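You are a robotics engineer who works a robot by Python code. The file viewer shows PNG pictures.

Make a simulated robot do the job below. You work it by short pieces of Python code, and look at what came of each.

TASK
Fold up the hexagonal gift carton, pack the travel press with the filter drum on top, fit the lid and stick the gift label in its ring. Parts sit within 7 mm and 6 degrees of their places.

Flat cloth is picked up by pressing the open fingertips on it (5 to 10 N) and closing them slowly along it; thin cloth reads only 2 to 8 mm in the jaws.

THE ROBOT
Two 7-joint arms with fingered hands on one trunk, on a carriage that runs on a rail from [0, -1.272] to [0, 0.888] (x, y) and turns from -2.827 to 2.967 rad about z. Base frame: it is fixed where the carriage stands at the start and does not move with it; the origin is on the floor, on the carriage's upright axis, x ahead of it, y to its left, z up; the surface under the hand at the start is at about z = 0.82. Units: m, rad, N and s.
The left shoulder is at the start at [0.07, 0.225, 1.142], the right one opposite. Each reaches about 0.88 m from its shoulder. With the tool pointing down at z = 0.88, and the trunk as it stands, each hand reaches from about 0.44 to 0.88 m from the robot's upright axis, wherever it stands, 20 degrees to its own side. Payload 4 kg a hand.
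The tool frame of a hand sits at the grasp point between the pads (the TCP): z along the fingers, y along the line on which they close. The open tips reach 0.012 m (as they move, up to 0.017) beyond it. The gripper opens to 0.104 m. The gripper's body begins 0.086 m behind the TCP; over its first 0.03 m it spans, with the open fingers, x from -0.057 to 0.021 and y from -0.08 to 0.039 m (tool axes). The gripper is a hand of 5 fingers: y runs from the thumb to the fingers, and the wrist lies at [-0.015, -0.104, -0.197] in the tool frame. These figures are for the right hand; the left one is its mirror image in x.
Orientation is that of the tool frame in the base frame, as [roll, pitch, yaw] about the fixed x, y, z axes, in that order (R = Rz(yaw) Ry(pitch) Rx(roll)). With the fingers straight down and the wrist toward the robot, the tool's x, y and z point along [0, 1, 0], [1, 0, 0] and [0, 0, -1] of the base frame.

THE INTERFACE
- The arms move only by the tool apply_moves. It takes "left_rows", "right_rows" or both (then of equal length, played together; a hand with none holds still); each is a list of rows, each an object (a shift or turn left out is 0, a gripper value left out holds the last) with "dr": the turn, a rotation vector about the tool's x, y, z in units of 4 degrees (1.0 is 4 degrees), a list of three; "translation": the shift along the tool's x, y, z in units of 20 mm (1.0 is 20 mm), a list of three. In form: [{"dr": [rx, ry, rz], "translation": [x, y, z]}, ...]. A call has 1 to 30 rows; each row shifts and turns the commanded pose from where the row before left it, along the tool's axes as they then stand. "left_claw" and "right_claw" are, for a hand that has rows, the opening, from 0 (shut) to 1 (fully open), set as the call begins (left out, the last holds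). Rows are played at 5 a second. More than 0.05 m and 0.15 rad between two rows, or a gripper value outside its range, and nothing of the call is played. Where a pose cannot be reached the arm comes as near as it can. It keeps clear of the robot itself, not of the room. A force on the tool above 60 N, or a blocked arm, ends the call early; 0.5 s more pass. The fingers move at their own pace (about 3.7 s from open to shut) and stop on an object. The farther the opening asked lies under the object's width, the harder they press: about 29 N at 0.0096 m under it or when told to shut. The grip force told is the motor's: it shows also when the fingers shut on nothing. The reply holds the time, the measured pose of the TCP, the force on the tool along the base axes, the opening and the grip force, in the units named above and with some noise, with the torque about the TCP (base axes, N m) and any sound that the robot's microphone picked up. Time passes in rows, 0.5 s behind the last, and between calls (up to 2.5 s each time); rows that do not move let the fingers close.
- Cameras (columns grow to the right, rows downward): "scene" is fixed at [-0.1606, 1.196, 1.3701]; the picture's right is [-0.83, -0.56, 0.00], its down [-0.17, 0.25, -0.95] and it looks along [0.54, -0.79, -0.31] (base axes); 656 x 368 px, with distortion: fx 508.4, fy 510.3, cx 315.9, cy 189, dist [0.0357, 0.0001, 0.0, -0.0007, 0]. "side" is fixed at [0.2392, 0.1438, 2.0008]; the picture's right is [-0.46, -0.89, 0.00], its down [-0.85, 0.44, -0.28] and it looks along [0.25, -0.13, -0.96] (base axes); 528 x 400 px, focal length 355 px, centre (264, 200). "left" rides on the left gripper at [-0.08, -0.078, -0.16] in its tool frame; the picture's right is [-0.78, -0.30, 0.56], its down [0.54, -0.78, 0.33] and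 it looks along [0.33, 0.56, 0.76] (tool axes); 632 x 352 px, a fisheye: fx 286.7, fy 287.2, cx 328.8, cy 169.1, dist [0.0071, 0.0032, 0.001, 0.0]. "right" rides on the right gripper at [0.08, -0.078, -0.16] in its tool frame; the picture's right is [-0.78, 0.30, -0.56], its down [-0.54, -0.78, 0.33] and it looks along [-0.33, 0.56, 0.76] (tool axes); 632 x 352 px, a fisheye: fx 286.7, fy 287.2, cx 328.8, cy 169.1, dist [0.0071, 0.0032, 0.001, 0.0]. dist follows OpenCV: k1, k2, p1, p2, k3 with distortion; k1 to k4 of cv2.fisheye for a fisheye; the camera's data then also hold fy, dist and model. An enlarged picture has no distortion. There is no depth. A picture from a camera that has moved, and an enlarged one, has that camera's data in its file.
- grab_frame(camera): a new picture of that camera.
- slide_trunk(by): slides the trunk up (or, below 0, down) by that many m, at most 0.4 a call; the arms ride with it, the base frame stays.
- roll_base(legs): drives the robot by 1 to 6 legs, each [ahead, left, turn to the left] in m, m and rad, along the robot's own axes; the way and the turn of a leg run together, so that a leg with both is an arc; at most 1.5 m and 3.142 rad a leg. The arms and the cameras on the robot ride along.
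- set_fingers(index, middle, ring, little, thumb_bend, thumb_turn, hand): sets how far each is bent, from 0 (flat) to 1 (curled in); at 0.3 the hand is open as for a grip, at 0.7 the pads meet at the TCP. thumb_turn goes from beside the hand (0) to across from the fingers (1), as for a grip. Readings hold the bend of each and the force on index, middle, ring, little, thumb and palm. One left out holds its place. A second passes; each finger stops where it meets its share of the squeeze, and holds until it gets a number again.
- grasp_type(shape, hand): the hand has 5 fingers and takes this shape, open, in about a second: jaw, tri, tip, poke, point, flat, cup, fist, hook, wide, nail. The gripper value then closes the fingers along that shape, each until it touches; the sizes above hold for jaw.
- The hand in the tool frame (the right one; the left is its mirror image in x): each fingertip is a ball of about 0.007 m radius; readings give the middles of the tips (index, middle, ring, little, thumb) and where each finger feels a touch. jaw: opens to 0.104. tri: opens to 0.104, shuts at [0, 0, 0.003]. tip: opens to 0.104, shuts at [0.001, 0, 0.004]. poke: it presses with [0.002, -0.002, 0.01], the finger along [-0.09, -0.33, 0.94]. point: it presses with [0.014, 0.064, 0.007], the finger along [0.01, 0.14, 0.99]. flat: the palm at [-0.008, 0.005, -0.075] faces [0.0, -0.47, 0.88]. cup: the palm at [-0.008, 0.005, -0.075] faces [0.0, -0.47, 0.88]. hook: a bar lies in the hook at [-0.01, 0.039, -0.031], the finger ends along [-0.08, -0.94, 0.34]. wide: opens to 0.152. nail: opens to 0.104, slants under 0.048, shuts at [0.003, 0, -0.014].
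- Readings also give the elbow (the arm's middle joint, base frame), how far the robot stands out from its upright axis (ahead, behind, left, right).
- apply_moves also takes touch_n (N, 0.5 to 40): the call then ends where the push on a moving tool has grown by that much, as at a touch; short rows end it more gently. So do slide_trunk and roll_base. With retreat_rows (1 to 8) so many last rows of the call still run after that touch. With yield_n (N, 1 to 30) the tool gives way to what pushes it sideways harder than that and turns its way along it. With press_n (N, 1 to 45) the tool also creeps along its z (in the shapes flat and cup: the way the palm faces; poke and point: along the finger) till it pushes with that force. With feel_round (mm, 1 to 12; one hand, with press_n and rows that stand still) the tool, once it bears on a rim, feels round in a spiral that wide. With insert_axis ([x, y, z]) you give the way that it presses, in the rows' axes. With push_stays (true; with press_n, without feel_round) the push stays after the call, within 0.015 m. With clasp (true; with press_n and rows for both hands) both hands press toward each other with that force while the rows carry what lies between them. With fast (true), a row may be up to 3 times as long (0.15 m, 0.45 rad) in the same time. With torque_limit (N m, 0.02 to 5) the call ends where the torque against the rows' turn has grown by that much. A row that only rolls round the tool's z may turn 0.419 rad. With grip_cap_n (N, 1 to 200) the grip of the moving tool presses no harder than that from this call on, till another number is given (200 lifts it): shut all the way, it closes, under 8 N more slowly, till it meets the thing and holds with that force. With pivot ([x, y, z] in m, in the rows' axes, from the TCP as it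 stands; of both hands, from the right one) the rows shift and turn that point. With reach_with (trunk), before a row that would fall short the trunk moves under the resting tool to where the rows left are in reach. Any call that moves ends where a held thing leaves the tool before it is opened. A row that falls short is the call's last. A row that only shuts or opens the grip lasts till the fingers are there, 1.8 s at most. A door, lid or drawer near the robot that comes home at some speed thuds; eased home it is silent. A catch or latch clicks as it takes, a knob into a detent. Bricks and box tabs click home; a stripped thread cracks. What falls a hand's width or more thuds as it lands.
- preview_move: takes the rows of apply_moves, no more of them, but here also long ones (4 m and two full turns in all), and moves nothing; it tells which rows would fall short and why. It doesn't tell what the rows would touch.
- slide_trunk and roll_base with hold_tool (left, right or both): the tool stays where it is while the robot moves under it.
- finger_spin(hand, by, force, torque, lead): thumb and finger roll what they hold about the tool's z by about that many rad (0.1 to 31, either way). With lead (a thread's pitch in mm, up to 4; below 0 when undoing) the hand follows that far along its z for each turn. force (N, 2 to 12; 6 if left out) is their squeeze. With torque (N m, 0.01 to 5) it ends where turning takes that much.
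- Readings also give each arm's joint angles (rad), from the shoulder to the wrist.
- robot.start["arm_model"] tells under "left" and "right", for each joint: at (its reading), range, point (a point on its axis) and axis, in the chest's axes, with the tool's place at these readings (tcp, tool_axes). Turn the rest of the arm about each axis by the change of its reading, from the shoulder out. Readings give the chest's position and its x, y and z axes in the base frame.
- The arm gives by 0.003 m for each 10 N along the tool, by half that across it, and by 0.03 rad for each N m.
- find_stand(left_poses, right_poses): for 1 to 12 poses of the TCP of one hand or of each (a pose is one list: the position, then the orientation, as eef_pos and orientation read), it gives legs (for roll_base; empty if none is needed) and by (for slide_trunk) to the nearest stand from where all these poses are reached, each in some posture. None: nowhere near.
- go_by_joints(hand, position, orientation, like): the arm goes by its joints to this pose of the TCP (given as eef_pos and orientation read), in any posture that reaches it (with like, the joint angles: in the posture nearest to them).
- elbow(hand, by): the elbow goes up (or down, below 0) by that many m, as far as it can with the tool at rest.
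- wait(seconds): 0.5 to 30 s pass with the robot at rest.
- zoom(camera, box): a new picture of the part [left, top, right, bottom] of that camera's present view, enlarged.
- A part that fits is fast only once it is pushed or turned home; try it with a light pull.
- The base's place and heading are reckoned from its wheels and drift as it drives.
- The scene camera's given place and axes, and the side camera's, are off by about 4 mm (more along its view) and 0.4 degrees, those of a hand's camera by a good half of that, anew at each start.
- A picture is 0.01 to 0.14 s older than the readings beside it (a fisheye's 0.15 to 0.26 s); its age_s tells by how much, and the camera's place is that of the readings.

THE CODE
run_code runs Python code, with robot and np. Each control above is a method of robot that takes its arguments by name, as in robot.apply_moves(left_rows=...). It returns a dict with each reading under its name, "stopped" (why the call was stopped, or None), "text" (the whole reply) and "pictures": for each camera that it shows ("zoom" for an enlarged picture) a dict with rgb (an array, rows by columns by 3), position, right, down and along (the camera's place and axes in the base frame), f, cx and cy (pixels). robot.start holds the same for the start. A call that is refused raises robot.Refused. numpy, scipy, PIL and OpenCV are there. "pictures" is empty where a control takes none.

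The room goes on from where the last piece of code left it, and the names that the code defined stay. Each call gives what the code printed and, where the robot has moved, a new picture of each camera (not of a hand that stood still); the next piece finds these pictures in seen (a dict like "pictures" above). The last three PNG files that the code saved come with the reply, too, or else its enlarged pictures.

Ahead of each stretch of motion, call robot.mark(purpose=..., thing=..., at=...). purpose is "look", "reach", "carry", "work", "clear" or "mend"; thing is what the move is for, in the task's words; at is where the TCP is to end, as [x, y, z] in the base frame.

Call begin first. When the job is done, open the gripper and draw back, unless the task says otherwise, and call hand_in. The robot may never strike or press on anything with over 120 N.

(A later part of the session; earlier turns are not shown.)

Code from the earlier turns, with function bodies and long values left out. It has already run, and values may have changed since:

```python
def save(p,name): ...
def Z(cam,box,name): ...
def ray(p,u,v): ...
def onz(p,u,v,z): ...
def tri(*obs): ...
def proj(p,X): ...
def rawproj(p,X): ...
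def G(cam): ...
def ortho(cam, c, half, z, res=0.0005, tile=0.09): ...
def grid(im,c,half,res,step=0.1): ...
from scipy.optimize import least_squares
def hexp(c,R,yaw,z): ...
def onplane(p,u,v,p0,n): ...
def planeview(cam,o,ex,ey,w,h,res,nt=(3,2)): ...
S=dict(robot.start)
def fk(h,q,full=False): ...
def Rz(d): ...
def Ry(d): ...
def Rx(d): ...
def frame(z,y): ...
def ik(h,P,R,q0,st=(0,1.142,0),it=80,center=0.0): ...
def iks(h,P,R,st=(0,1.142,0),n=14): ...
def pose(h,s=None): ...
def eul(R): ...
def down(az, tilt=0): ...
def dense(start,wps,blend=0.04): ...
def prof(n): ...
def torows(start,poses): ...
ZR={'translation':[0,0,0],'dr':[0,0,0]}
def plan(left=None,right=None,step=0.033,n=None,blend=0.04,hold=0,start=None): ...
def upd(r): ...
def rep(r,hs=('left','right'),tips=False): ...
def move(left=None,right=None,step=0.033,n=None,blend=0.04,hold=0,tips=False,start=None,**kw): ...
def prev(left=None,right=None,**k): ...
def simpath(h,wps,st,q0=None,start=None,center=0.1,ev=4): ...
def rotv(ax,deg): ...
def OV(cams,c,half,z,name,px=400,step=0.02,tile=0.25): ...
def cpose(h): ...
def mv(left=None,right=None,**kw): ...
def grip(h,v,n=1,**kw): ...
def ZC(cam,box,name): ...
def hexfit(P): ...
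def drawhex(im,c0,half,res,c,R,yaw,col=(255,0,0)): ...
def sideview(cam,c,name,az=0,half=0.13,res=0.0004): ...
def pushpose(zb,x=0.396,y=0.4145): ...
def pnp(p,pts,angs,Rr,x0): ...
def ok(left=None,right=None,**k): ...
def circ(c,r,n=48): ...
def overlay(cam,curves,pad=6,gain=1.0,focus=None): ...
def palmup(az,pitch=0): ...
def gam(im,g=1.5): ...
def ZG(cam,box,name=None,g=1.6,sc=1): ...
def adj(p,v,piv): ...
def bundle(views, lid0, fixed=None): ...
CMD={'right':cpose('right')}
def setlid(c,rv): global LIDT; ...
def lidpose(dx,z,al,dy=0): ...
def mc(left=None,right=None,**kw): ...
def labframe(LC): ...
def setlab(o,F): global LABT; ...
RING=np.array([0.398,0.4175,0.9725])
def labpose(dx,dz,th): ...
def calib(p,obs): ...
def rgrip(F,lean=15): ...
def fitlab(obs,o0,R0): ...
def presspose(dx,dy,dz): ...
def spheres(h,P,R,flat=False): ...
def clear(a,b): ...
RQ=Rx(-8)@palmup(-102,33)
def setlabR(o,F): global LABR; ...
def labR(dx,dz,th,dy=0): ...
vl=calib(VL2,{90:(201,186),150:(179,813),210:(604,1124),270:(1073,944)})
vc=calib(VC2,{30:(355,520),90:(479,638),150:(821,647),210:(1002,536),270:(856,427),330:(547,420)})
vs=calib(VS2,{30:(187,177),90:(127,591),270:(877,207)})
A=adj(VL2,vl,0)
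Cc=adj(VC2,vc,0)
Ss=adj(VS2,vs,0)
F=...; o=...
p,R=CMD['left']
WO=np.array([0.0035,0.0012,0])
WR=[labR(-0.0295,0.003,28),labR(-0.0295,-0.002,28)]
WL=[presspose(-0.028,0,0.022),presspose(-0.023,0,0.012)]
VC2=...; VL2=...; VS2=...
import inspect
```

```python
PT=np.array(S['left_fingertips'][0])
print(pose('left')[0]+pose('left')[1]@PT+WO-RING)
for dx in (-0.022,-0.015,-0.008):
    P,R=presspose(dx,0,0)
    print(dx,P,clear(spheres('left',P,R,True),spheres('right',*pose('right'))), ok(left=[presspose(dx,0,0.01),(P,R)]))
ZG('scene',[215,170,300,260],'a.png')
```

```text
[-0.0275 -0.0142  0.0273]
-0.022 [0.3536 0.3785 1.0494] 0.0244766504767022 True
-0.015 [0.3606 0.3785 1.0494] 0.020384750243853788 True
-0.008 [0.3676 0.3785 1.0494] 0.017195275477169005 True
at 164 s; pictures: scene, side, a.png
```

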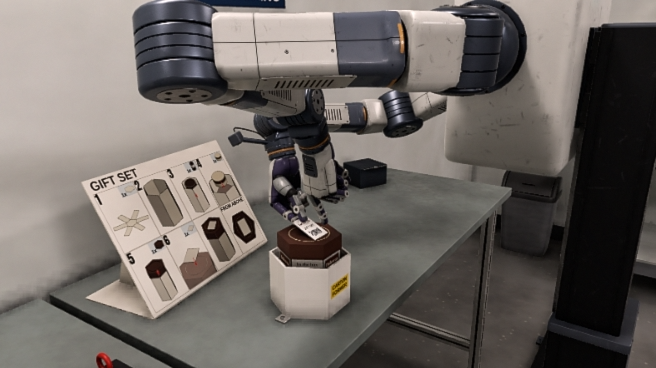

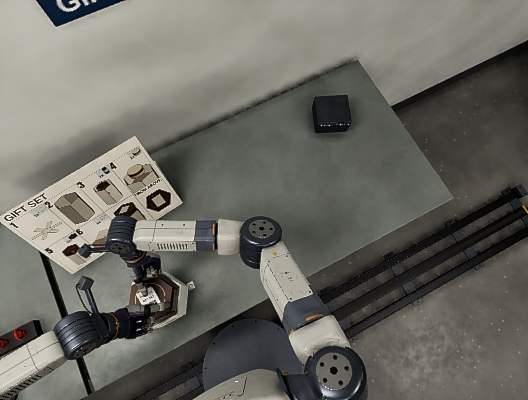

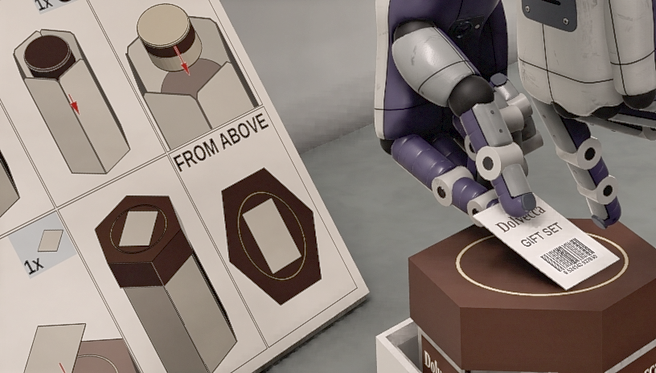

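```python
tg=presspose(-0.022,0,-0.003)
robot.mark(purpose='work',thing='gift label',at=[float(x) for x in tg[0]])
r=mc(left=[presspose(-0.022,0,0.011),tg],step=0.005,touch_n=4,tips=True)
print(pose('left')[0]+pose('left')[1]@np.array(S['left_fingertips'][0])+WO-RING)
rep(r,['right'],True)
ZG('scene',[272,200,347,255],'a.png');ZG('side',[125,275,178,322],'b.png');ZG('left',[240,20,410,190],'c.png')
```

```text
t 166.4 stopped: stopped in row 9 (left hand): the force on the tool changed by as much as was asked; the commanded pose now lies on the row's line, as far along as the tool got chest [-0.0002, 0.3165, 1.3413]
  >> right_touch: [[0.0009, -0.0007, 0.0039], -, -, -, [0.0009, -0.0003, 0.0024]]
  >> left joints allow a turn about the tool's z of: [1.571, -1.745]
  >> stopped in row 9 (left hand): the force on the tool changed by as much as was asked; the commanded pose now lies on the row's line, as far along as the tool got
left [0.3546, 0.3798, 1.0499] [-2.012, 0.031, 2.936] F [-0.5, -0.2, 1.1] T [-0.01, -0.01, -0.01] open 0.0769 grip 0.0 [0.1, 0.0, 0.0, 0.0, 0.0, 0.1]
    q [1.595, 0.958, -2.025, 2.283, 1.506, -0.787, 2.618] elbow [0.2825, 0.8069, 1.3376]
     fingers [0.14, 0.93, 0.95, 0.96, 0.42, 1.0] [[-0.0102, 0.0794, -0.0072], [0.009, -0.0042, -0.0477], [0.0245, -0.0078, -0.0554], [0.0363, -0.0078, -0.0625], [0.0001, -0.0118, 0.0026]]
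   err left [0.001  0.0013 0.0035] [ 0.1 -0.1  0.1]
[-0.0196  0.0005  0.009 ]
t 166.4 stopped: stopped in row 9 (left hand): the force on the tool changed by as much as was asked; the commanded pose now lies on the row's line, as far along as the tool got chest [-0.0002, 0.3165, 1.3413]
  >> right_touch: [[0.0009, -0.0007, 0.0039], -, -, -, [0.0009, -0.0003, 0.0024]]
  >> left joints allow a turn about the tool's z of: [1.571, -1.745]
  >> stopped in row 9 (left hand): the force on the tool changed by as much as was asked; the commanded pose now lies on the row's line, as far along as the tool got
right [0.4152, 0.4157, 0.9961] [-2.093, -0.026, 1.286] F [-0.1, 0.5, -0.5] T [0.03, 0.0, -0.01] open 0.0003 grip 4.8 [4.6, 0.0, 0.1, 0.1, 4.8, 0.0]
    q [1.031, 0.063, -1.26, 1.281, 1.382, -1.688, 1.417] elbow [0.3637, 0.0884, 1.172]
     tip [0.7, 1.0, 1.0, 1.0, 0.7, 1.0] [[0.0017, 0.0044, 0.0038], [-0.0087, -0.0014, -0.0572], [-0.0252, -0.0049, -0.0644], [-0.0358, -0.0057, -0.0693], [-0.0002, -0.0056, 0.0032]]
at 166 s; pictures: scene, left, side, a.png, b.png, c.png
```

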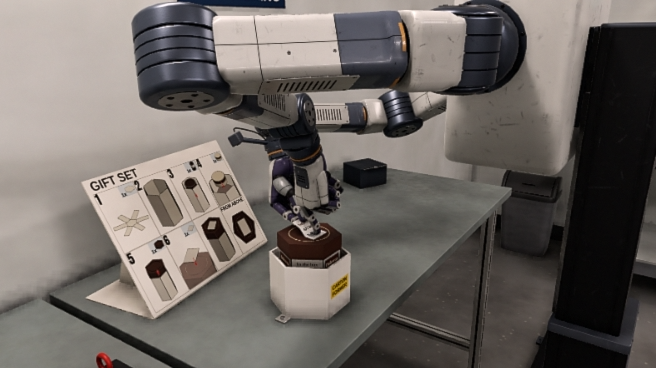

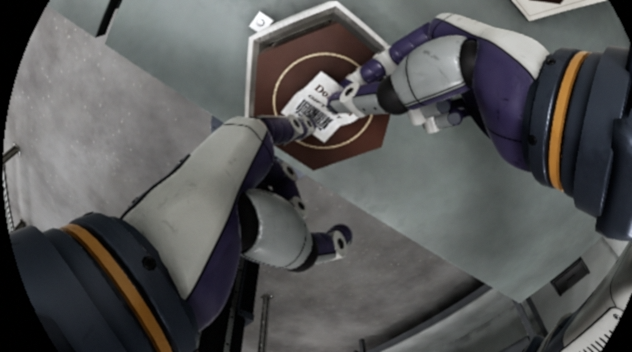

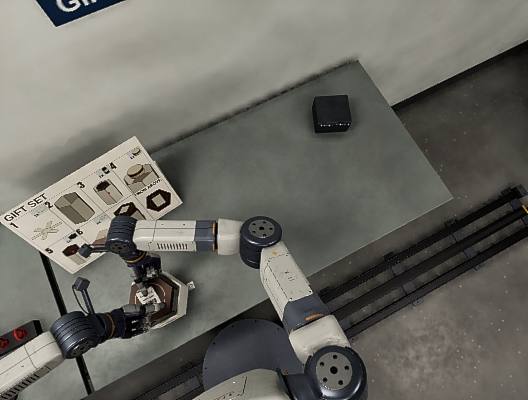

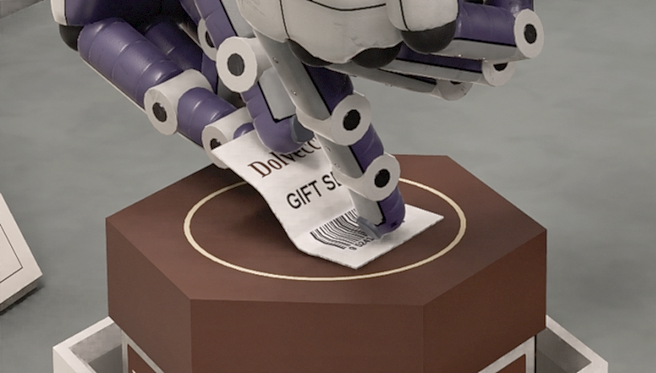

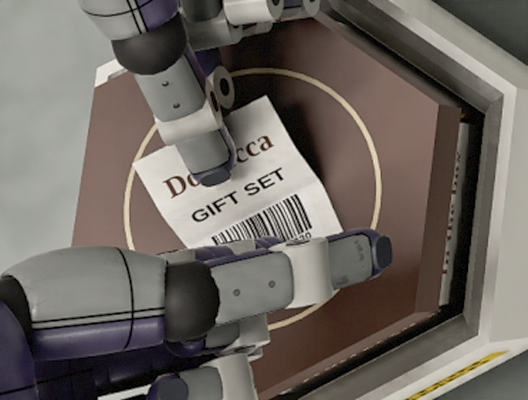

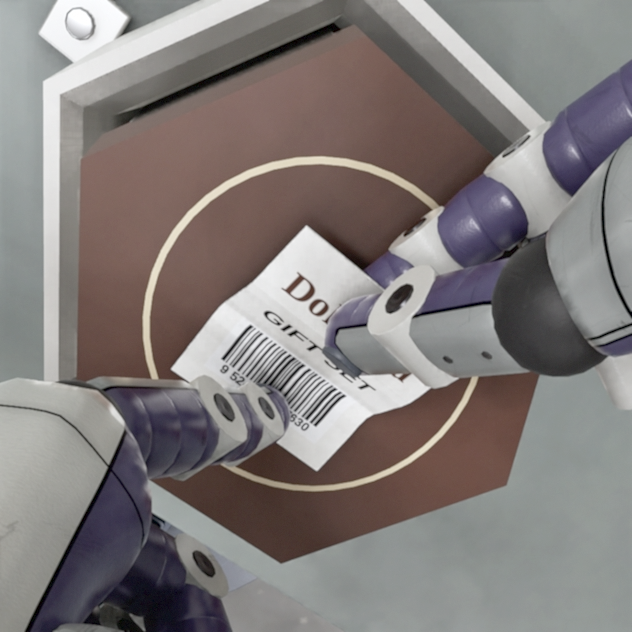

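```python
ax=[float(x) for x in pose('left')[1].T@np.array([0,0,-1.])]
r=upd(robot.apply_moves(left_rows=[ZR]*4,press_n=5,insert_axis=ax,push_stays=True));rep(r,['left'],True)
CMD['left']=cpose('left')
def ltip(): return pose('left')[0]+pose('left')[1]@np.array(S['left_fingertips'][0])+WO-RING
print(ltip())
ZG('scene',[272,200,347,255],'a.png');pl=ZG('left',[240,20,410,190],'c.png')
```

```text
t 167.4 stopped: None chest [-0.0002, 0.3172, 1.342]
  >> left_mean force: [0.4, 0.22, 3.93]
  >> left_still pressing with: 5
  >> left_touch: [[-0.013, 0.0868, -0.0056], -, -, -, -]
  >> right_mean force: [-0.13, -0.37, -0.09]
  >> right_touch: [[0.0007, 0.0003, 0.0048], -, -, -, [0.0014, 0.0001, 0.0028]]
  >> left joints allow a turn about the tool's z of: [1.571, -1.745]
left [0.355, 0.3797, 1.0488] [-2.016, 0.039, 2.937] F [0.2, 0.1, 6.5] T [0.27, -0.22, 0.0] open 0.0763 grip 3.6 [6.4, 0.1, 0.1, 0.1, 0.0, 0.0]
    q [1.593, 0.956, -2.026, 2.285, 1.491, -0.787, 2.627] elbow [0.2859, 0.8043, 1.3404]
     fingers [0.15, 0.93, 0.95, 0.96, 0.42, 1.0] [[-0.0082, 0.0782, -0.0069], [0.009, -0.0042, -0.0477], [0.0245, -0.0078, -0.0554], [0.0363, -0.0078, -0.0625], [0.0001, -0.0118, 0.0026]]
[-0.0208  0.0003  0.0091]
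at 167 s; pictures: scene, side, a.png, c.png
```

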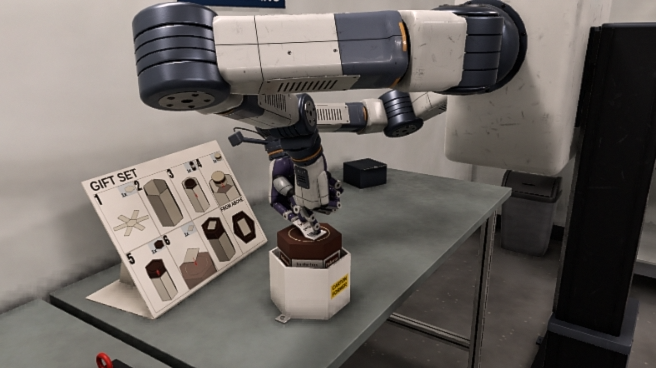

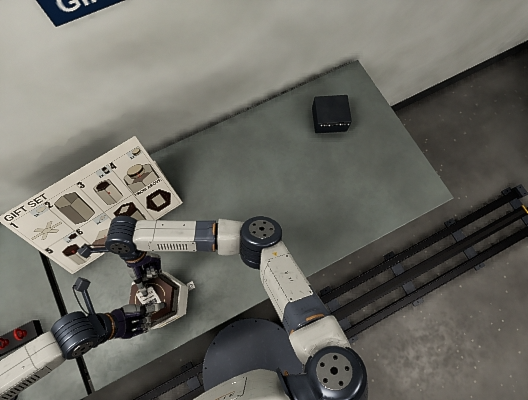

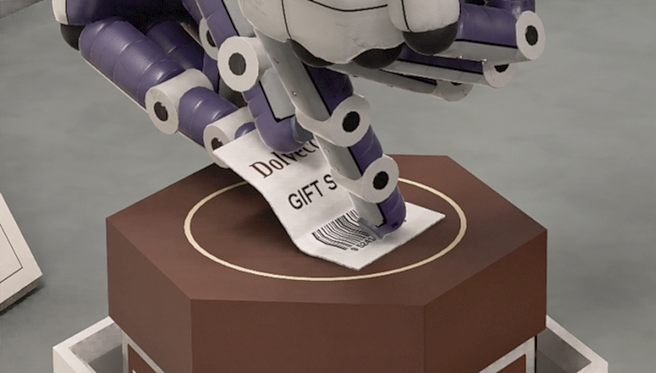

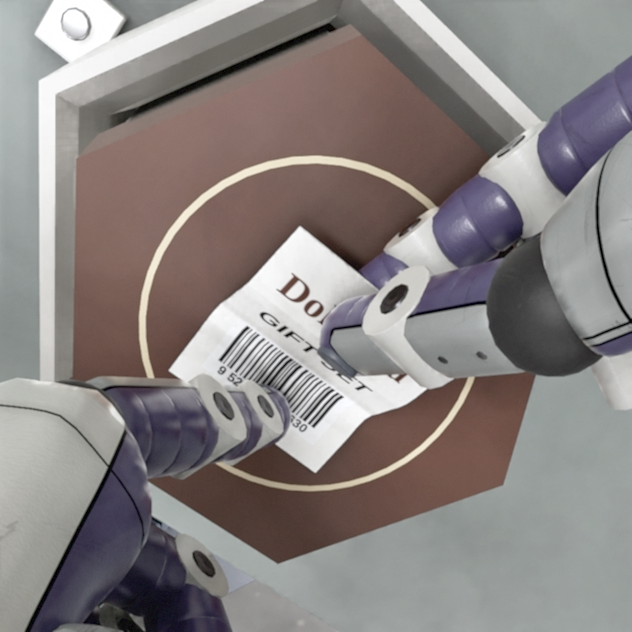

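```python
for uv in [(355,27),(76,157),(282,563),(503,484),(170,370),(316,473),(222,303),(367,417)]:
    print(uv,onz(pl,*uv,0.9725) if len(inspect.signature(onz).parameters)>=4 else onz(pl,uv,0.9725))
```

```text
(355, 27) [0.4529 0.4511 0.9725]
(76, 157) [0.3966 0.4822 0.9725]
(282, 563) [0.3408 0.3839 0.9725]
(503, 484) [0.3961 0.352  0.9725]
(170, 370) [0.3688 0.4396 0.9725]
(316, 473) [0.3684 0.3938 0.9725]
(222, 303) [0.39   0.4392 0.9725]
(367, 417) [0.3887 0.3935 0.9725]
at 167 s; pictures: none, as the robot has not moved
```

```python
P0,R0=CMD['right']
robot.mark(purpose='clear',thing='gift label',at=[float(x) for x in P0+[0.03,0,0]])
r=upd(robot.set_fingers(thumb_bend=0.57,hand='right'));rep(r,tips=True)
ZG('scene',[272,200,347,255],'a.png');pl=ZG('left',[240,20,410,190],'c.png')
```

```text
t 168.7 stopped: None chest [-0.0007, 0.3172, 1.342]
  >> left_mean force: [0.5, 0.74, 4.73]
  >> left_still pressing with: 5
  >> left_touch: [[-0.0127, 0.0856, -0.0051], -, -, -, -]
  >> right_mean force: [0.02, -0.13, 0.24]
  >> right_touch: [[0.0012, -0.0013, 0.0051], -, -, -, -]
left [0.3543, 0.381, 1.0475] [-2.016, 0.035, 2.939] F [-0.4, 1.6, 6.6] T [0.26, -0.14, 0.04] open 0.0756 grip 3.1 [6.1, 0.0, 0.1, 0.1, 0.0, 0.0]
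    q [1.592, 0.956, -2.026, 2.283, 1.494, -0.787, 2.625] elbow [0.2859, 0.8043, 1.3404]
     fingers [0.15, 0.93, 0.95, 0.96, 0.42, 1.0] [[-0.0109, 0.078, -0.0075], [0.009, -0.0042, -0.0477], [0.0245, -0.0078, -0.0554], [0.0363, -0.0078, -0.0625], [0.0001, -0.0118, 0.0026]]
right [0.4145, 0.4158, 0.9967] [-2.094, -0.028, 1.285] F [0.3, -1.2, -0.6] T [-0.02, -0.02, -0.01] open 0.0071 grip 1.1 [0.9, 0.0, 0.0, 0.1, 0.1, 0.0]
    q [1.031, 0.063, -1.26, 1.281, 1.382, -1.688, 1.417] elbow [0.3637, 0.0884, 1.172]
     fingers [0.69, 1.0, 1.0, 1.0, 0.67, 1.0] [[0.0017, 0.0044, 0.0038], [-0.0087, -0.0014, -0.0572], [-0.0252, -0.0049, -0.0644], [-0.0358, -0.0057, -0.0693], [-0.0001, -0.0172, 0.005]]
at 169 s; pictures: scene, right, side, a.png, c.png
```

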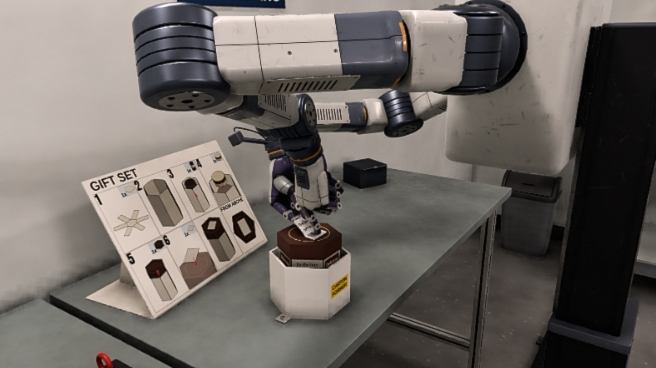

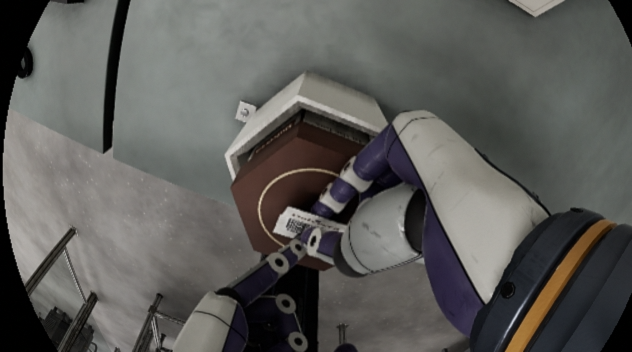

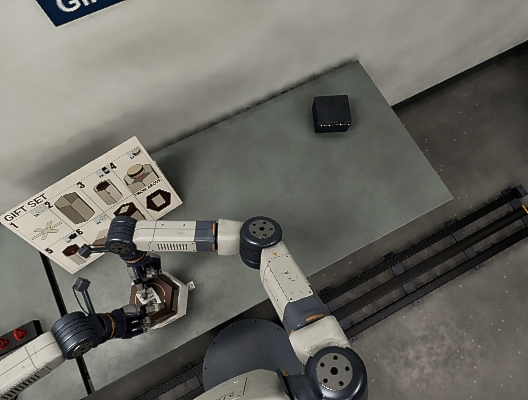

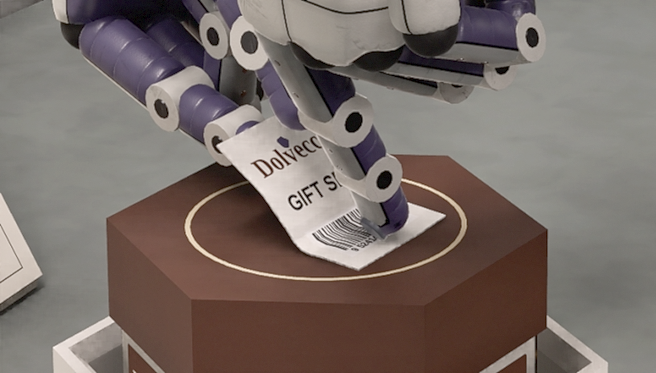

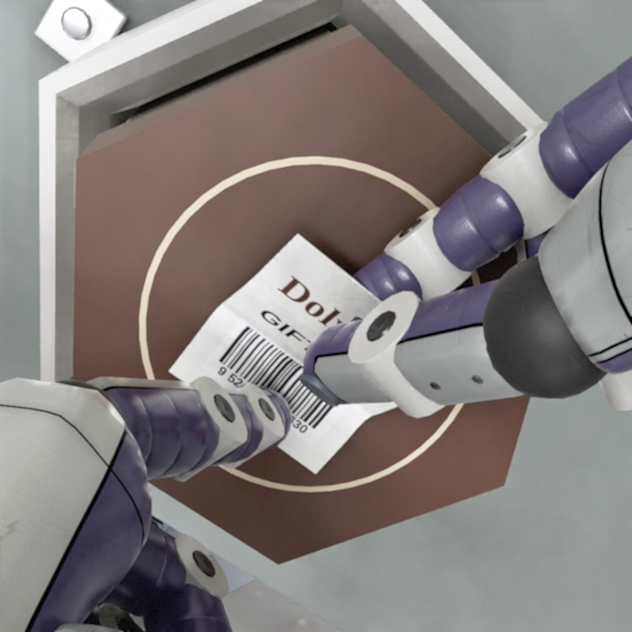

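```python
P0,R0=CMD['right']
W=[(P0+[0.008,0,-0.0025],Ry(-8)@R0),(P0+[0.02,0,-0.003],Ry(-12)@R0)]
for P,R in W:
    print(R[:,2],clear(spheres('left',*pose('left'),True),spheres('right',P,R)), (spheres('right',P,R)[0][:,2]-spheres('right',P,R)[1]).min()-0.9725)
print(ok(right=W,step=0.002))
```

```text
[-0.7509  0.2563 -0.6086] 0.03089327753807456 0.0028428192490076443
[-0.7067  0.2563 -0.6595] 0.02970124303620819 0.003559204507841085
Traceback (most recent call last):
  File "code99", line 5, in <module>
    print(ok(right=W,step=0.002))
          ~~^^^^^^^^^^^^^^^^^^^^
  File "code44", line 4, in ok
    rows,PP=plan(left,right,start=st,**k);t=robot.preview_move(**rows)['text']
                                            ~~~~~~~~~~~~~~~~~~^^^^^^^^
Refused: the rows must be a list of 1 to 30 entries
at 169 s; pictures: scene, side
```

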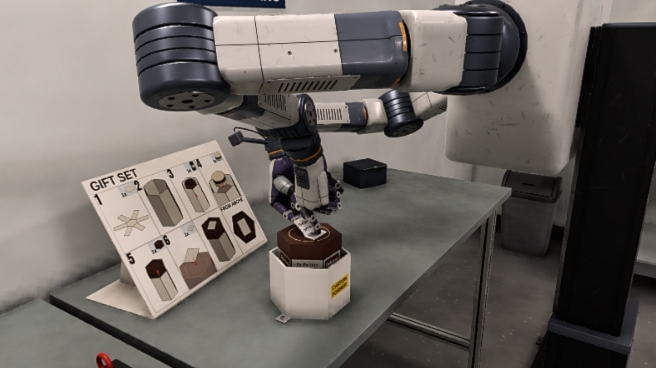

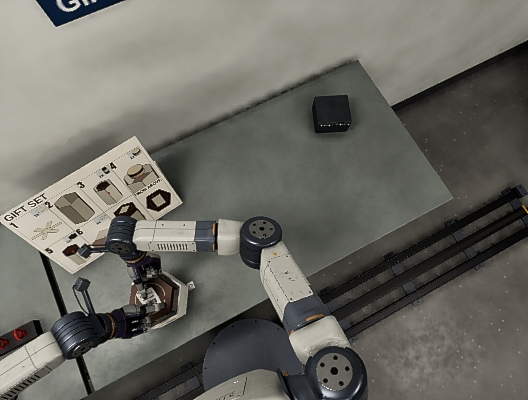

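```python
if ok(right=W,n=12):
    r=mc(right=W,n=12,touch_n=5,tips=True)
    rep(r,['left'],True)
ZG('scene',[272,200,347,255],'a.png');pl=ZG('left',[240,20,410,190],'c.png')
```

```text
t 171.7 stopped: None chest [-0.0006, 0.3174, 1.342]
  >> left_still pressing with: 5
  >> left_touch: [[-0.0072, 0.0835, -0.0036], -, -, -, -]
  >> right joints allow a turn about the tool's z of: [1.222, -2.443]
right [0.4338, 0.4148, 0.9923] [-2.3, -0.084, 1.298] F [0.5, 0.2, -0.9] T [0.01, -0.01, -0.02] open 0.0167 grip 0.1 [0.0, 0.0, 0.0, 0.0, 0.0, 0.0]
    q [1.054, 0.101, -1.297, 1.401, 1.23, -1.611, 1.466] elbow [0.3676, 0.0746, 1.1784]
     fingers [0.69, 1.0, 1.0, 1.0, 0.58, 1.0] [[0.0013, 0.0057, 0.0043], [-0.0087, -0.0014, -0.0572], [-0.0252, -0.0049, -0.0644], [-0.0358, -0.0057, -0.0693], [-0.0014, -0.0267, 0.003]]
   err right [-0.0004 -0.0013 -0.0005] [-0.1 -0.3 -0. ]
t 171.7 stopped: None chest [-0.0006, 0.3174, 1.342]
  >> left_still pressing with: 5
  >> left_touch: [[-0.0072, 0.0835, -0.0036], -, -, -, -]
  >> right joints allow a turn about the tool's z of: [1.222, -2.443]
left [0.3538, 0.3805, 1.0482] [-2.021, 0.032, 2.937] F [0.3, 1.8, 4.4] T [0.31, -0.06, 0.05] open 0.0745 grip 2.0 [5.0, 0.1, 0.0, 0.1, 0.0, 0.1]
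    q [1.59, 0.955, -2.026, 2.283, 1.491, -0.792, 2.63] elbow [0.2865, 0.8083, 1.3344]
     fingers [0.18, 0.93, 0.95, 0.96, 0.41, 1.0] [[-0.0086, 0.0762, -0.0072], [0.009, -0.0042, -0.0477], [0.0245, -0.0078, -0.0554], [0.0363, -0.0078, -0.0625], [0.0001, -0.0118, 0.0026]]
at 172 s; pictures: scene, right, side, a.png, c.png
```

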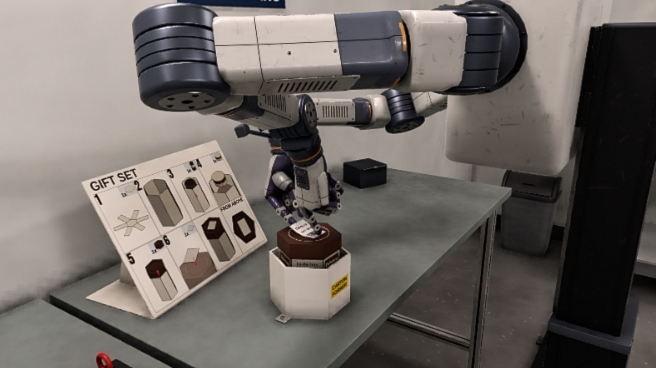

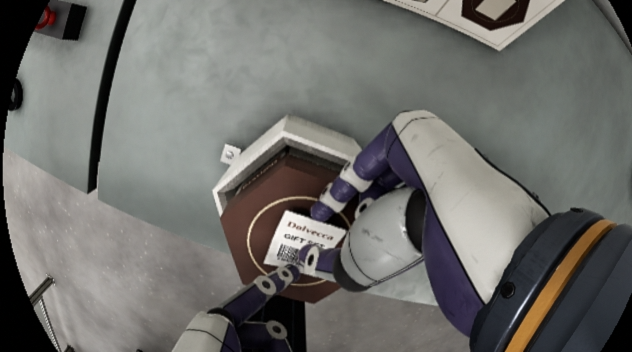

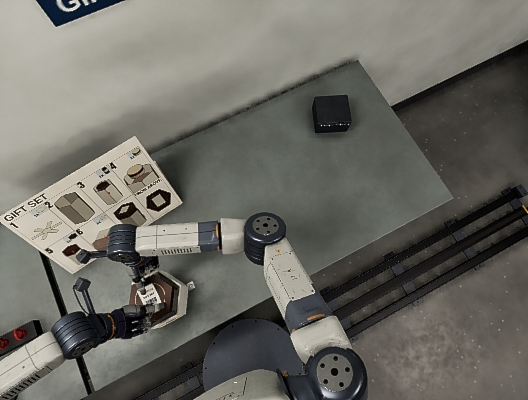

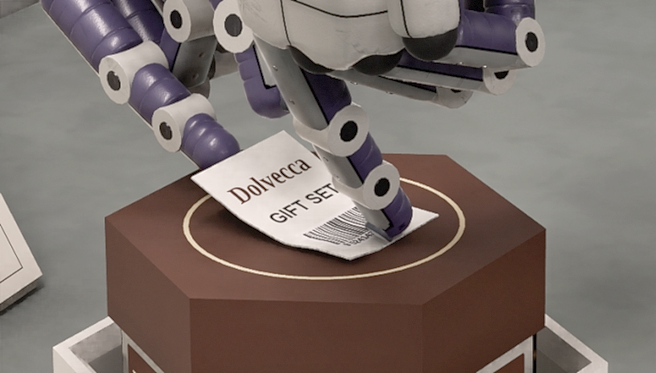

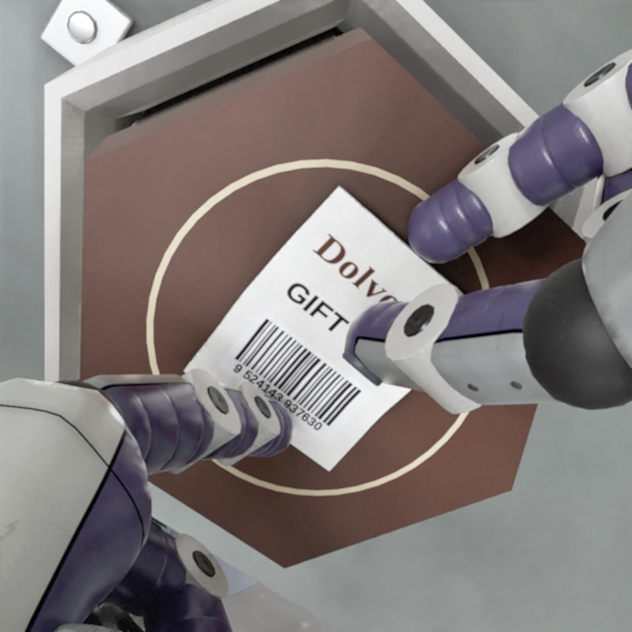

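```python
def meas(p,lid,pts,z=0.9725):
    v=calib(p,lid);q=adj(p,v,0)
    X=[onz(q,*uv,z)-RING for uv in pts]
    for uv,x in zip(pts,X): print(uv,x)
    return q,X
q,X=meas(pl,{30:(362,29),90:(84,160),210:(286,568),270:(512,490)},[(184,370),(329,471),(339,186)])
print('yaw',np.degrees(np.arctan2(-(X[0]-X[1])[0],(X[0]-X[1])[1])))
pr=ZG('right',[215,140,385,310],'b.png')
ps=ZG('scene',[272,200,347,255],'a.png',sc=2)
```

```text
calib [ 0.004  -0.0011  0.0029  0.0044 -0.0024 -0.0081] 2.2
(184, 370) [-0.0259  0.0215  0.    ]
(329, 471) [-0.026  -0.0238  0.    ]
(339, 186) [0.0304 0.0184 0.    ]
yaw -0.11430086962773568
at 172 s; pictures: b.png, a.png
```

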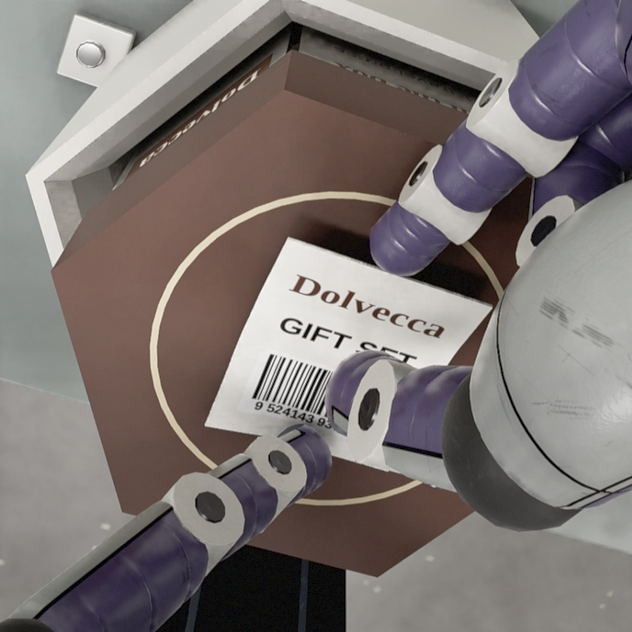

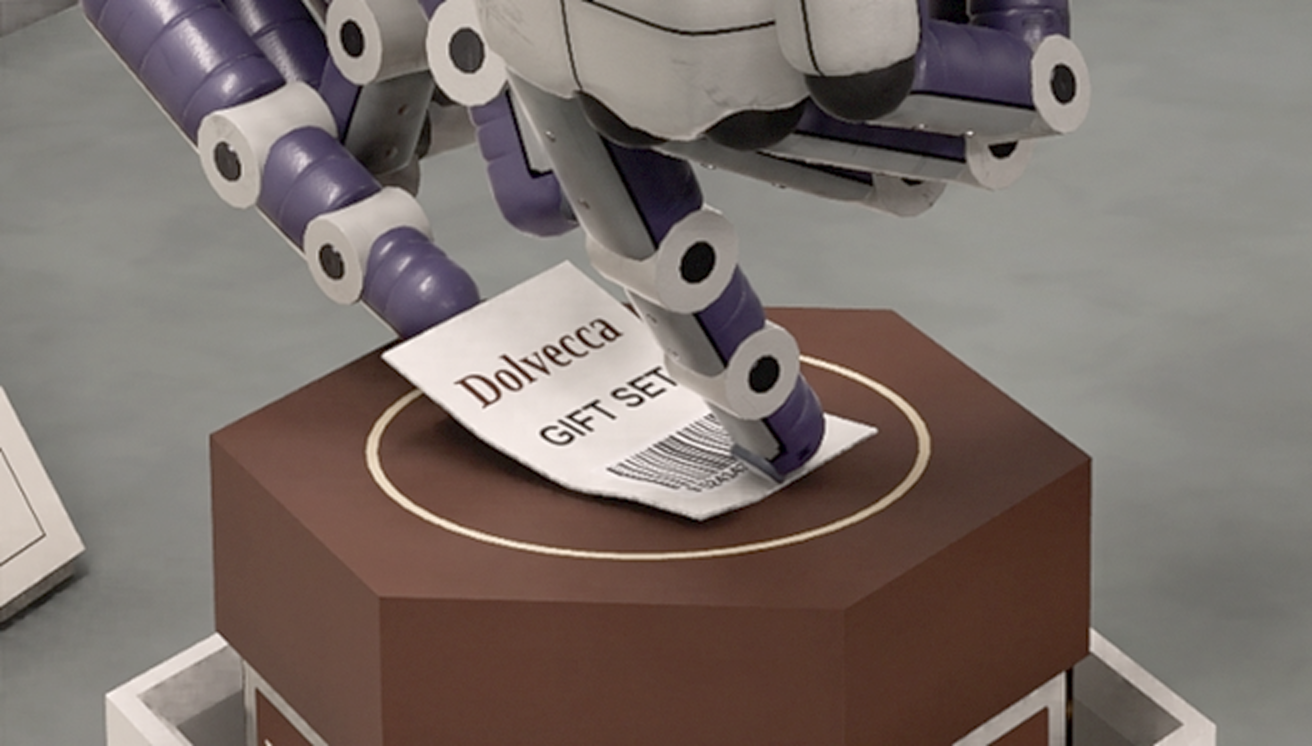

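```python
qr=adj(pr,calib(pr,{30:(285,90),90:(52,268),150:(122,512),210:(378,577)}),0)
qs=adj(ps,calib(ps,{30:(210,436),90:(380,597),150:(845,608),210:(1091,458),270:(893,311)}),0)
ql=q
def T3(*a):
    A=np.zeros((3,3));b=np.zeros(3);L=[]
    for p,uv in a:
        o,d=ray(p,*uv);d=d/np.linalg.norm(d);M=np.eye(3)-np.outer(d,d);A+=M;b+=M@o;L.append((M,o))
    X=np.linalg.solve(A,b);return X-RING,max(np.linalg.norm(M@(X-o)) for M,o in L).round(4)
print(T3((ql,(184,370)),(qr,(205,426)),(qs,(703,519))))
print(T3((ql,(329,471)),(qs,(876,431))))
print(T3((ql,(339,186)),(qr,(288,237)),(qs,(383,356))))
print(T3((qr,(494,305)),(qs,(567,261))))
print(ltip())
```

```text
calib [-0.0008 -0.0022 -0.0017  0.     -0.0005  0.0008] 0.9
calib [-0.0047  0.0027  0.0004  0.0012 -0.0048  0.0001] 0.9
(array([-0.0253,  0.0222,  0.0025]), np.float64(0.0004))
(array([-0.0255, -0.0233,  0.0005]), np.float64(0.0004))
(array([0.0323, 0.0217, 0.0147]), np.float64(0.0009))
(array([ 0.032 , -0.0239,  0.0149]), np.float64(0.0001))
[-0.0222  0.0008  0.0105]
at 172 s; pictures: none, as the robot has not moved
```

```python
ZG('scene',[288,208,326,244],'a.png');ZG('right',[295,185,345,235],'b.png');ZG('left',[330,55,385,110],'c.png')
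# ring fit in left and scene views
for qq,pts in ((ql,[(149,320),(172,243),(230,186),(315,162),(400,182),(483,275),(455,428),(390,478),(320,493),(240,476)]),(qs,[(369,449),(400,490),(500,538),(650,557),(800,532),(900,482),(926,440),(880,385),(400,402)])):
    X=np.array([onz(qq,*uv,0.9725)-RING for uv in pts])[:,:2]
    s=least_squares(lambda v:np.linalg.norm(X-v[:2],axis=1)-v[2],[0,0,0.04]);print(s.x,np.abs(s.fun).max())
```

```text
[-0.0004 -0.0007  0.0411] 0.00031832773817026816
[ 0.0011 -0.0013  0.041 ] 0.0013647371494899252
at 172 s; pictures: a.png, b.png, c.png
```

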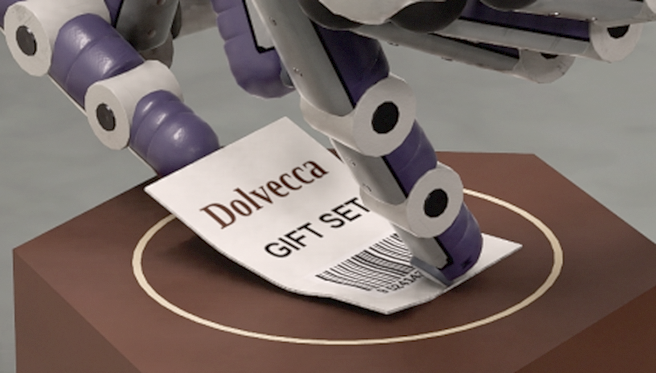

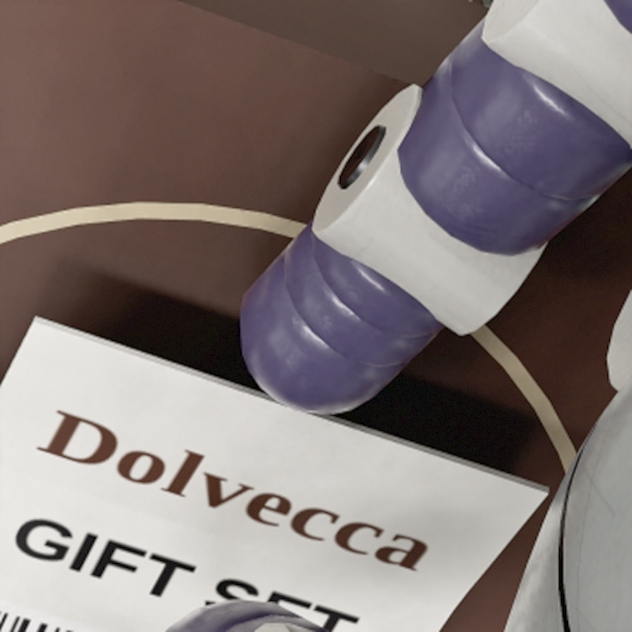

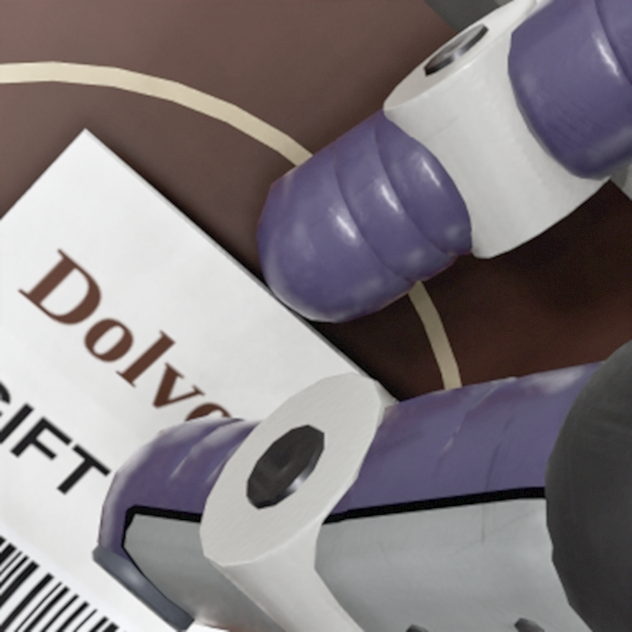

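```python
P,R=pose('left')
robot.mark(purpose='mend',thing='gift label',at=[float(x) for x in P+[-0.005,0,0]])
d=R.T@np.array([-0.001,0,0])/0.02
ax=[float(x) for x in R.T@np.array([0,0,-1.])]
r=upd(robot.apply_moves(left_rows=[{'translation':[float(x) for x in d]}]*5,press_n=4,insert_axis=ax,push_stays=True));rep(r,tips=True)
CMD['left']=cpose('left');print(ltip())
pr=ZG('right',[215,140,385,310],'b.png');ps=ZG('scene',[272,200,347,255],'a.png',sc=2);pl=ZG('left',[240,20,410,190],'c.png')
```

```text
t 173.2 stopped: None chest [-0.0005, 0.3176, 1.3405]
  >> left_still pressing with: 4
  >> left_touch: [[-0.0082, 0.09, -0.0081], -, -, -, -]
  >> left joints allow a turn about the tool's z of: [1.571, -1.745]
left [0.3493, 0.3791, 1.0511] [-2.014, 0.04, 2.932] F [1.4, -2.4, 9.1] T [0.25, -0.27, -0.1] open 0.0806 grip 5.1 [10.4, 0.0, 0.0, 0.1, 0.0, 0.0]
    q [1.59, 0.962, -2.023, 2.3, 1.477, -0.789, 2.641] elbow [0.2833, 0.8067, 1.3347]
     fingers [0.13, 0.93, 0.95, 0.96, 0.42, 1.0] [[-0.0093, 0.0822, -0.0117], [0.009, -0.0042, -0.0477], [0.0245, -0.0078, -0.0554], [0.0363, -0.0078, -0.0625], [0.0001, -0.0118, 0.0026]]
right [0.4338, 0.4144, 0.9924] [-2.298, -0.083, 1.3] F [-1.0, 0.4, 0.2] T [-0.01, -0.02, -0.01] open 0.0167 grip 0.0 [0.1, 0.0, 0.1, 0.1, 0.1, 0.0]
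    q [1.054, 0.101, -1.297, 1.401, 1.23, -1.611, 1.466] elbow [0.3676, 0.0746, 1.1784]
     fingers [0.69, 1.0, 1.0, 1.0, 0.58, 1.0] [[0.0013, 0.0057, 0.0043], [-0.0087, -0.0014, -0.0572], [-0.0252, -0.0049, -0.0644], [-0.0358, -0.0057, -0.0693], [-0.0014, -0.0267, 0.003]]
[-0.0239  0.0051  0.0098]
at 173 s; pictures: scene, left, side, b.png, a.png, c.png
```

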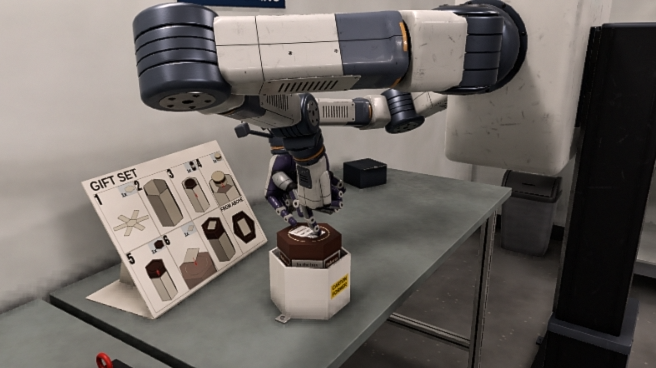

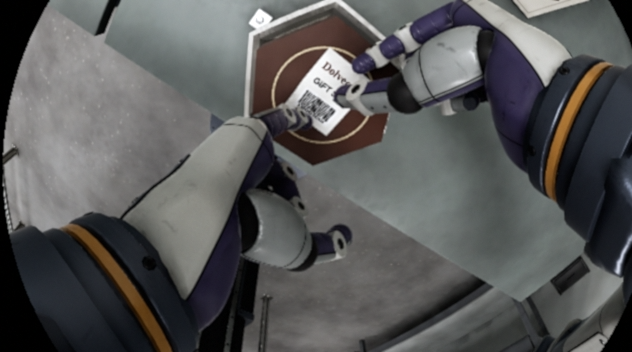

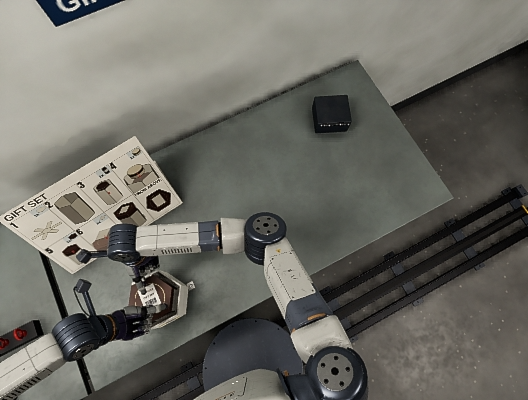

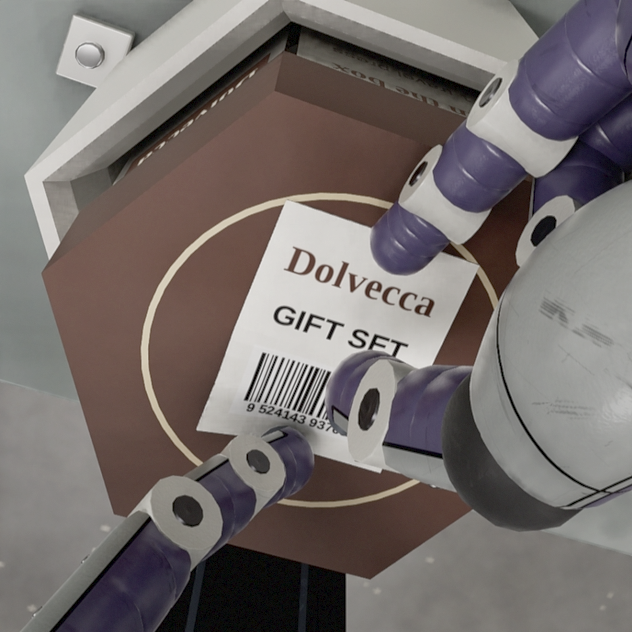

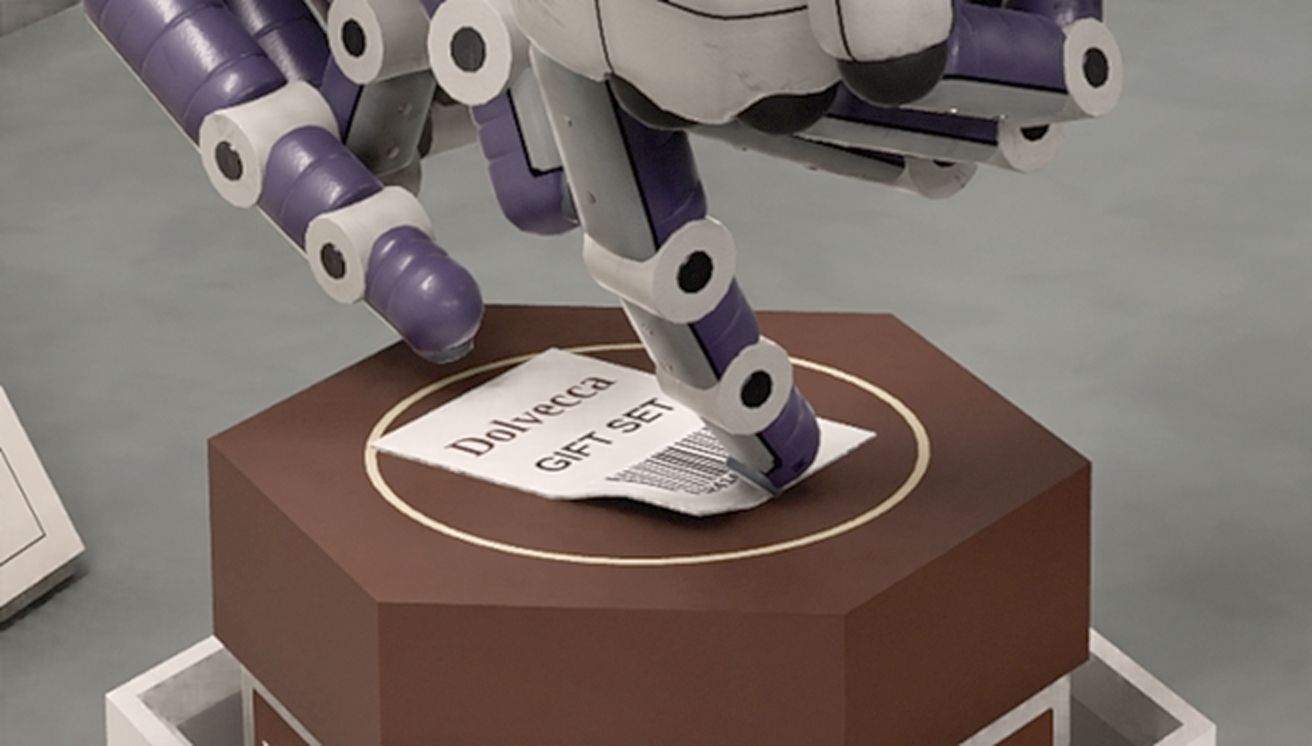

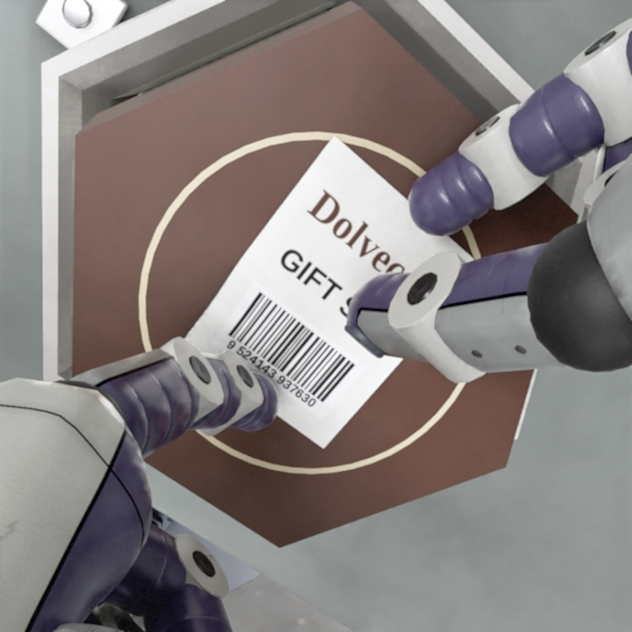

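```python
qr=adj(pr,calib(pr,{30:(277,92),90:(42,272),150:(113,515),210:(370,579)}),0)
qs=adj(ps,calib(ps,{30:(208,440),90:(378,602),150:(845,614),210:(1091,462),270:(891,314)}),0)
ql=adj(pl,calib(pl,{30:(357,5),90:(77,134),210:(279,547),270:(506,467)}),0)
print(T3((qr,(197,430)),(qs,(703,516))))
print(T3((ql,(323,449)),(qs,(876,434)),(qr,(381,472))))
print(T3((ql,(332,137)),(qr,(286,200)),(qs,(372,447))))
print(T3((qr,(477,265)),(qs,(550,348))))
P0,R0=CMD['right']
WR=[(P0+[0.012,-0.004,0.03],R0),(P0+[0.03,-0.10,0.09],Rz(-15)@R0),(P0+[0.04,-0.25,0.11],down(60,15))]
print(R0, down(60,15))
```

```text
calib [-0.0016 -0.0024 -0.0019 -0.0021 -0.      0.0035] 0.6
calib [-0.0025  0.0013  0.0013  0.0019 -0.004  -0.001 ] 0.7
calib [ 0.0039 -0.0009  0.0027  0.0031 -0.0016 -0.0015] 1.4
(array([-0.0253,  0.0223,  0.0035]), np.float64(0.0001))
(array([-0.0254, -0.0233,  0.0005]), np.float64(0.0005))
(array([0.0344, 0.0221, 0.0003]), np.float64(0.0004))
(array([ 0.0345, -0.0229,  0.0009]), np.float64(0.0002))
[[ 0.2687  0.6545 -0.7067]
 [ 0.9595 -0.1172  0.2563]
 [ 0.0849 -0.7469 -0.6595]] [[-0.866   0.483  -0.1294]
 [ 0.5     0.8365 -0.2241]
 [ 0.     -0.2588 -0.9659]]
at 173 s; pictures: none, as the robot has not moved
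```

```python
PT=np.array([-0.009,0.080,-0.0085])
WR=[(P0+[0.012,-0.004,0.03],R0),(P0+[0.03,-0.10,0.075],R0),(P0+[0.035,-0.17,0.085],R0)]
Pl=pose('left')[0]
WL=[(Pl+[0,0,0.006],RQ),presspose(-0.017,-0.0005,0.006)]
print(Pl,WL[1][0],CMD['left'][0])
if ok(left=WL,right=WR,n=9):
    robot.mark(purpose='clear',thing='gift label',at=[float(x) for x in WR[-1][0]])
    r=mc(left=WL,right=WR,n=9,tips=True);print(ltip())
ps=ZG('scene',[272,200,347,255],'a.png',sc=2);pl=ZG('left',[240,20,410,190],'c.png')
```

```text
[0.3493 0.3791 1.0511] [0.3582 0.3772 1.0555] [0.348  0.3795 1.047 ]
t 175.6 stopped: None chest [-0.0017, 0.3187, 1.3403]
  >> left_touch: [[-0.0066, 0.1011, -0.019], -, -, -, -]
  >> left joints allow a turn about the tool's z of: [1.571, -1.745]
  >> right joints allow a turn about the tool's z of: [1.571, -2.443]
left [0.3577, 0.3778, 1.0555] [-2.008, 0.015, 2.937] F [-0.1, -0.4, 0.4] T [0.03, -0.03, 0.02] open 0.0921 grip 0.3 [0.8, 0.1, 0.0, 0.0, 0.0, 0.0]
    q [1.6, 0.953, -2.0, 2.269, 1.56, -0.81, 2.595] elbow [0.287, 0.8052, 1.3376]
     fingers [0.03, 0.93, 0.95, 0.96, 0.67, 1.0] [[-0.0103, 0.0914, -0.0198], [0.009, -0.0042, -0.0477], [0.0245, -0.0078, -0.0554], [0.0363, -0.0078, -0.0625], [0.0001, -0.0118, 0.0026]]
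right [0.4676, 0.2451, 1.0787] [-2.298, -0.085, 1.298] F [-0.8, 0.0, 0.9] T [-0.01, 0.0, -0.01] open 0.0167 grip 0.1 [0.1, 0.1, 0.0, 0.0, 0.0, 0.1]
    q [1.136, 0.499, -1.126, 1.634, 1.415, -1.778, 1.306] elbow [0.349, -0.0573, 1.2184]
     fingers [0.69, 1.0, 1.0, 1.0, 0.58, 1.0] [[0.0013, 0.0057, 0.0043], [-0.0087, -0.0014, -0.0572], [-0.0252, -0.0049, -0.0644], [-0.0358, -0.0057, -0.0693], [-0.0014, -0.0267, 0.003]]
   err left [-0.0005  0.0006  0.    ] [0.  0.8 0.2]
   err right [-0.0016 -0.001   0.0009] [-0.1 -0.2 -0. ]
[-0.0141  0.0146  0.0087]
at 176 s; pictures: scene, right, left, side, a.png, c.png
```

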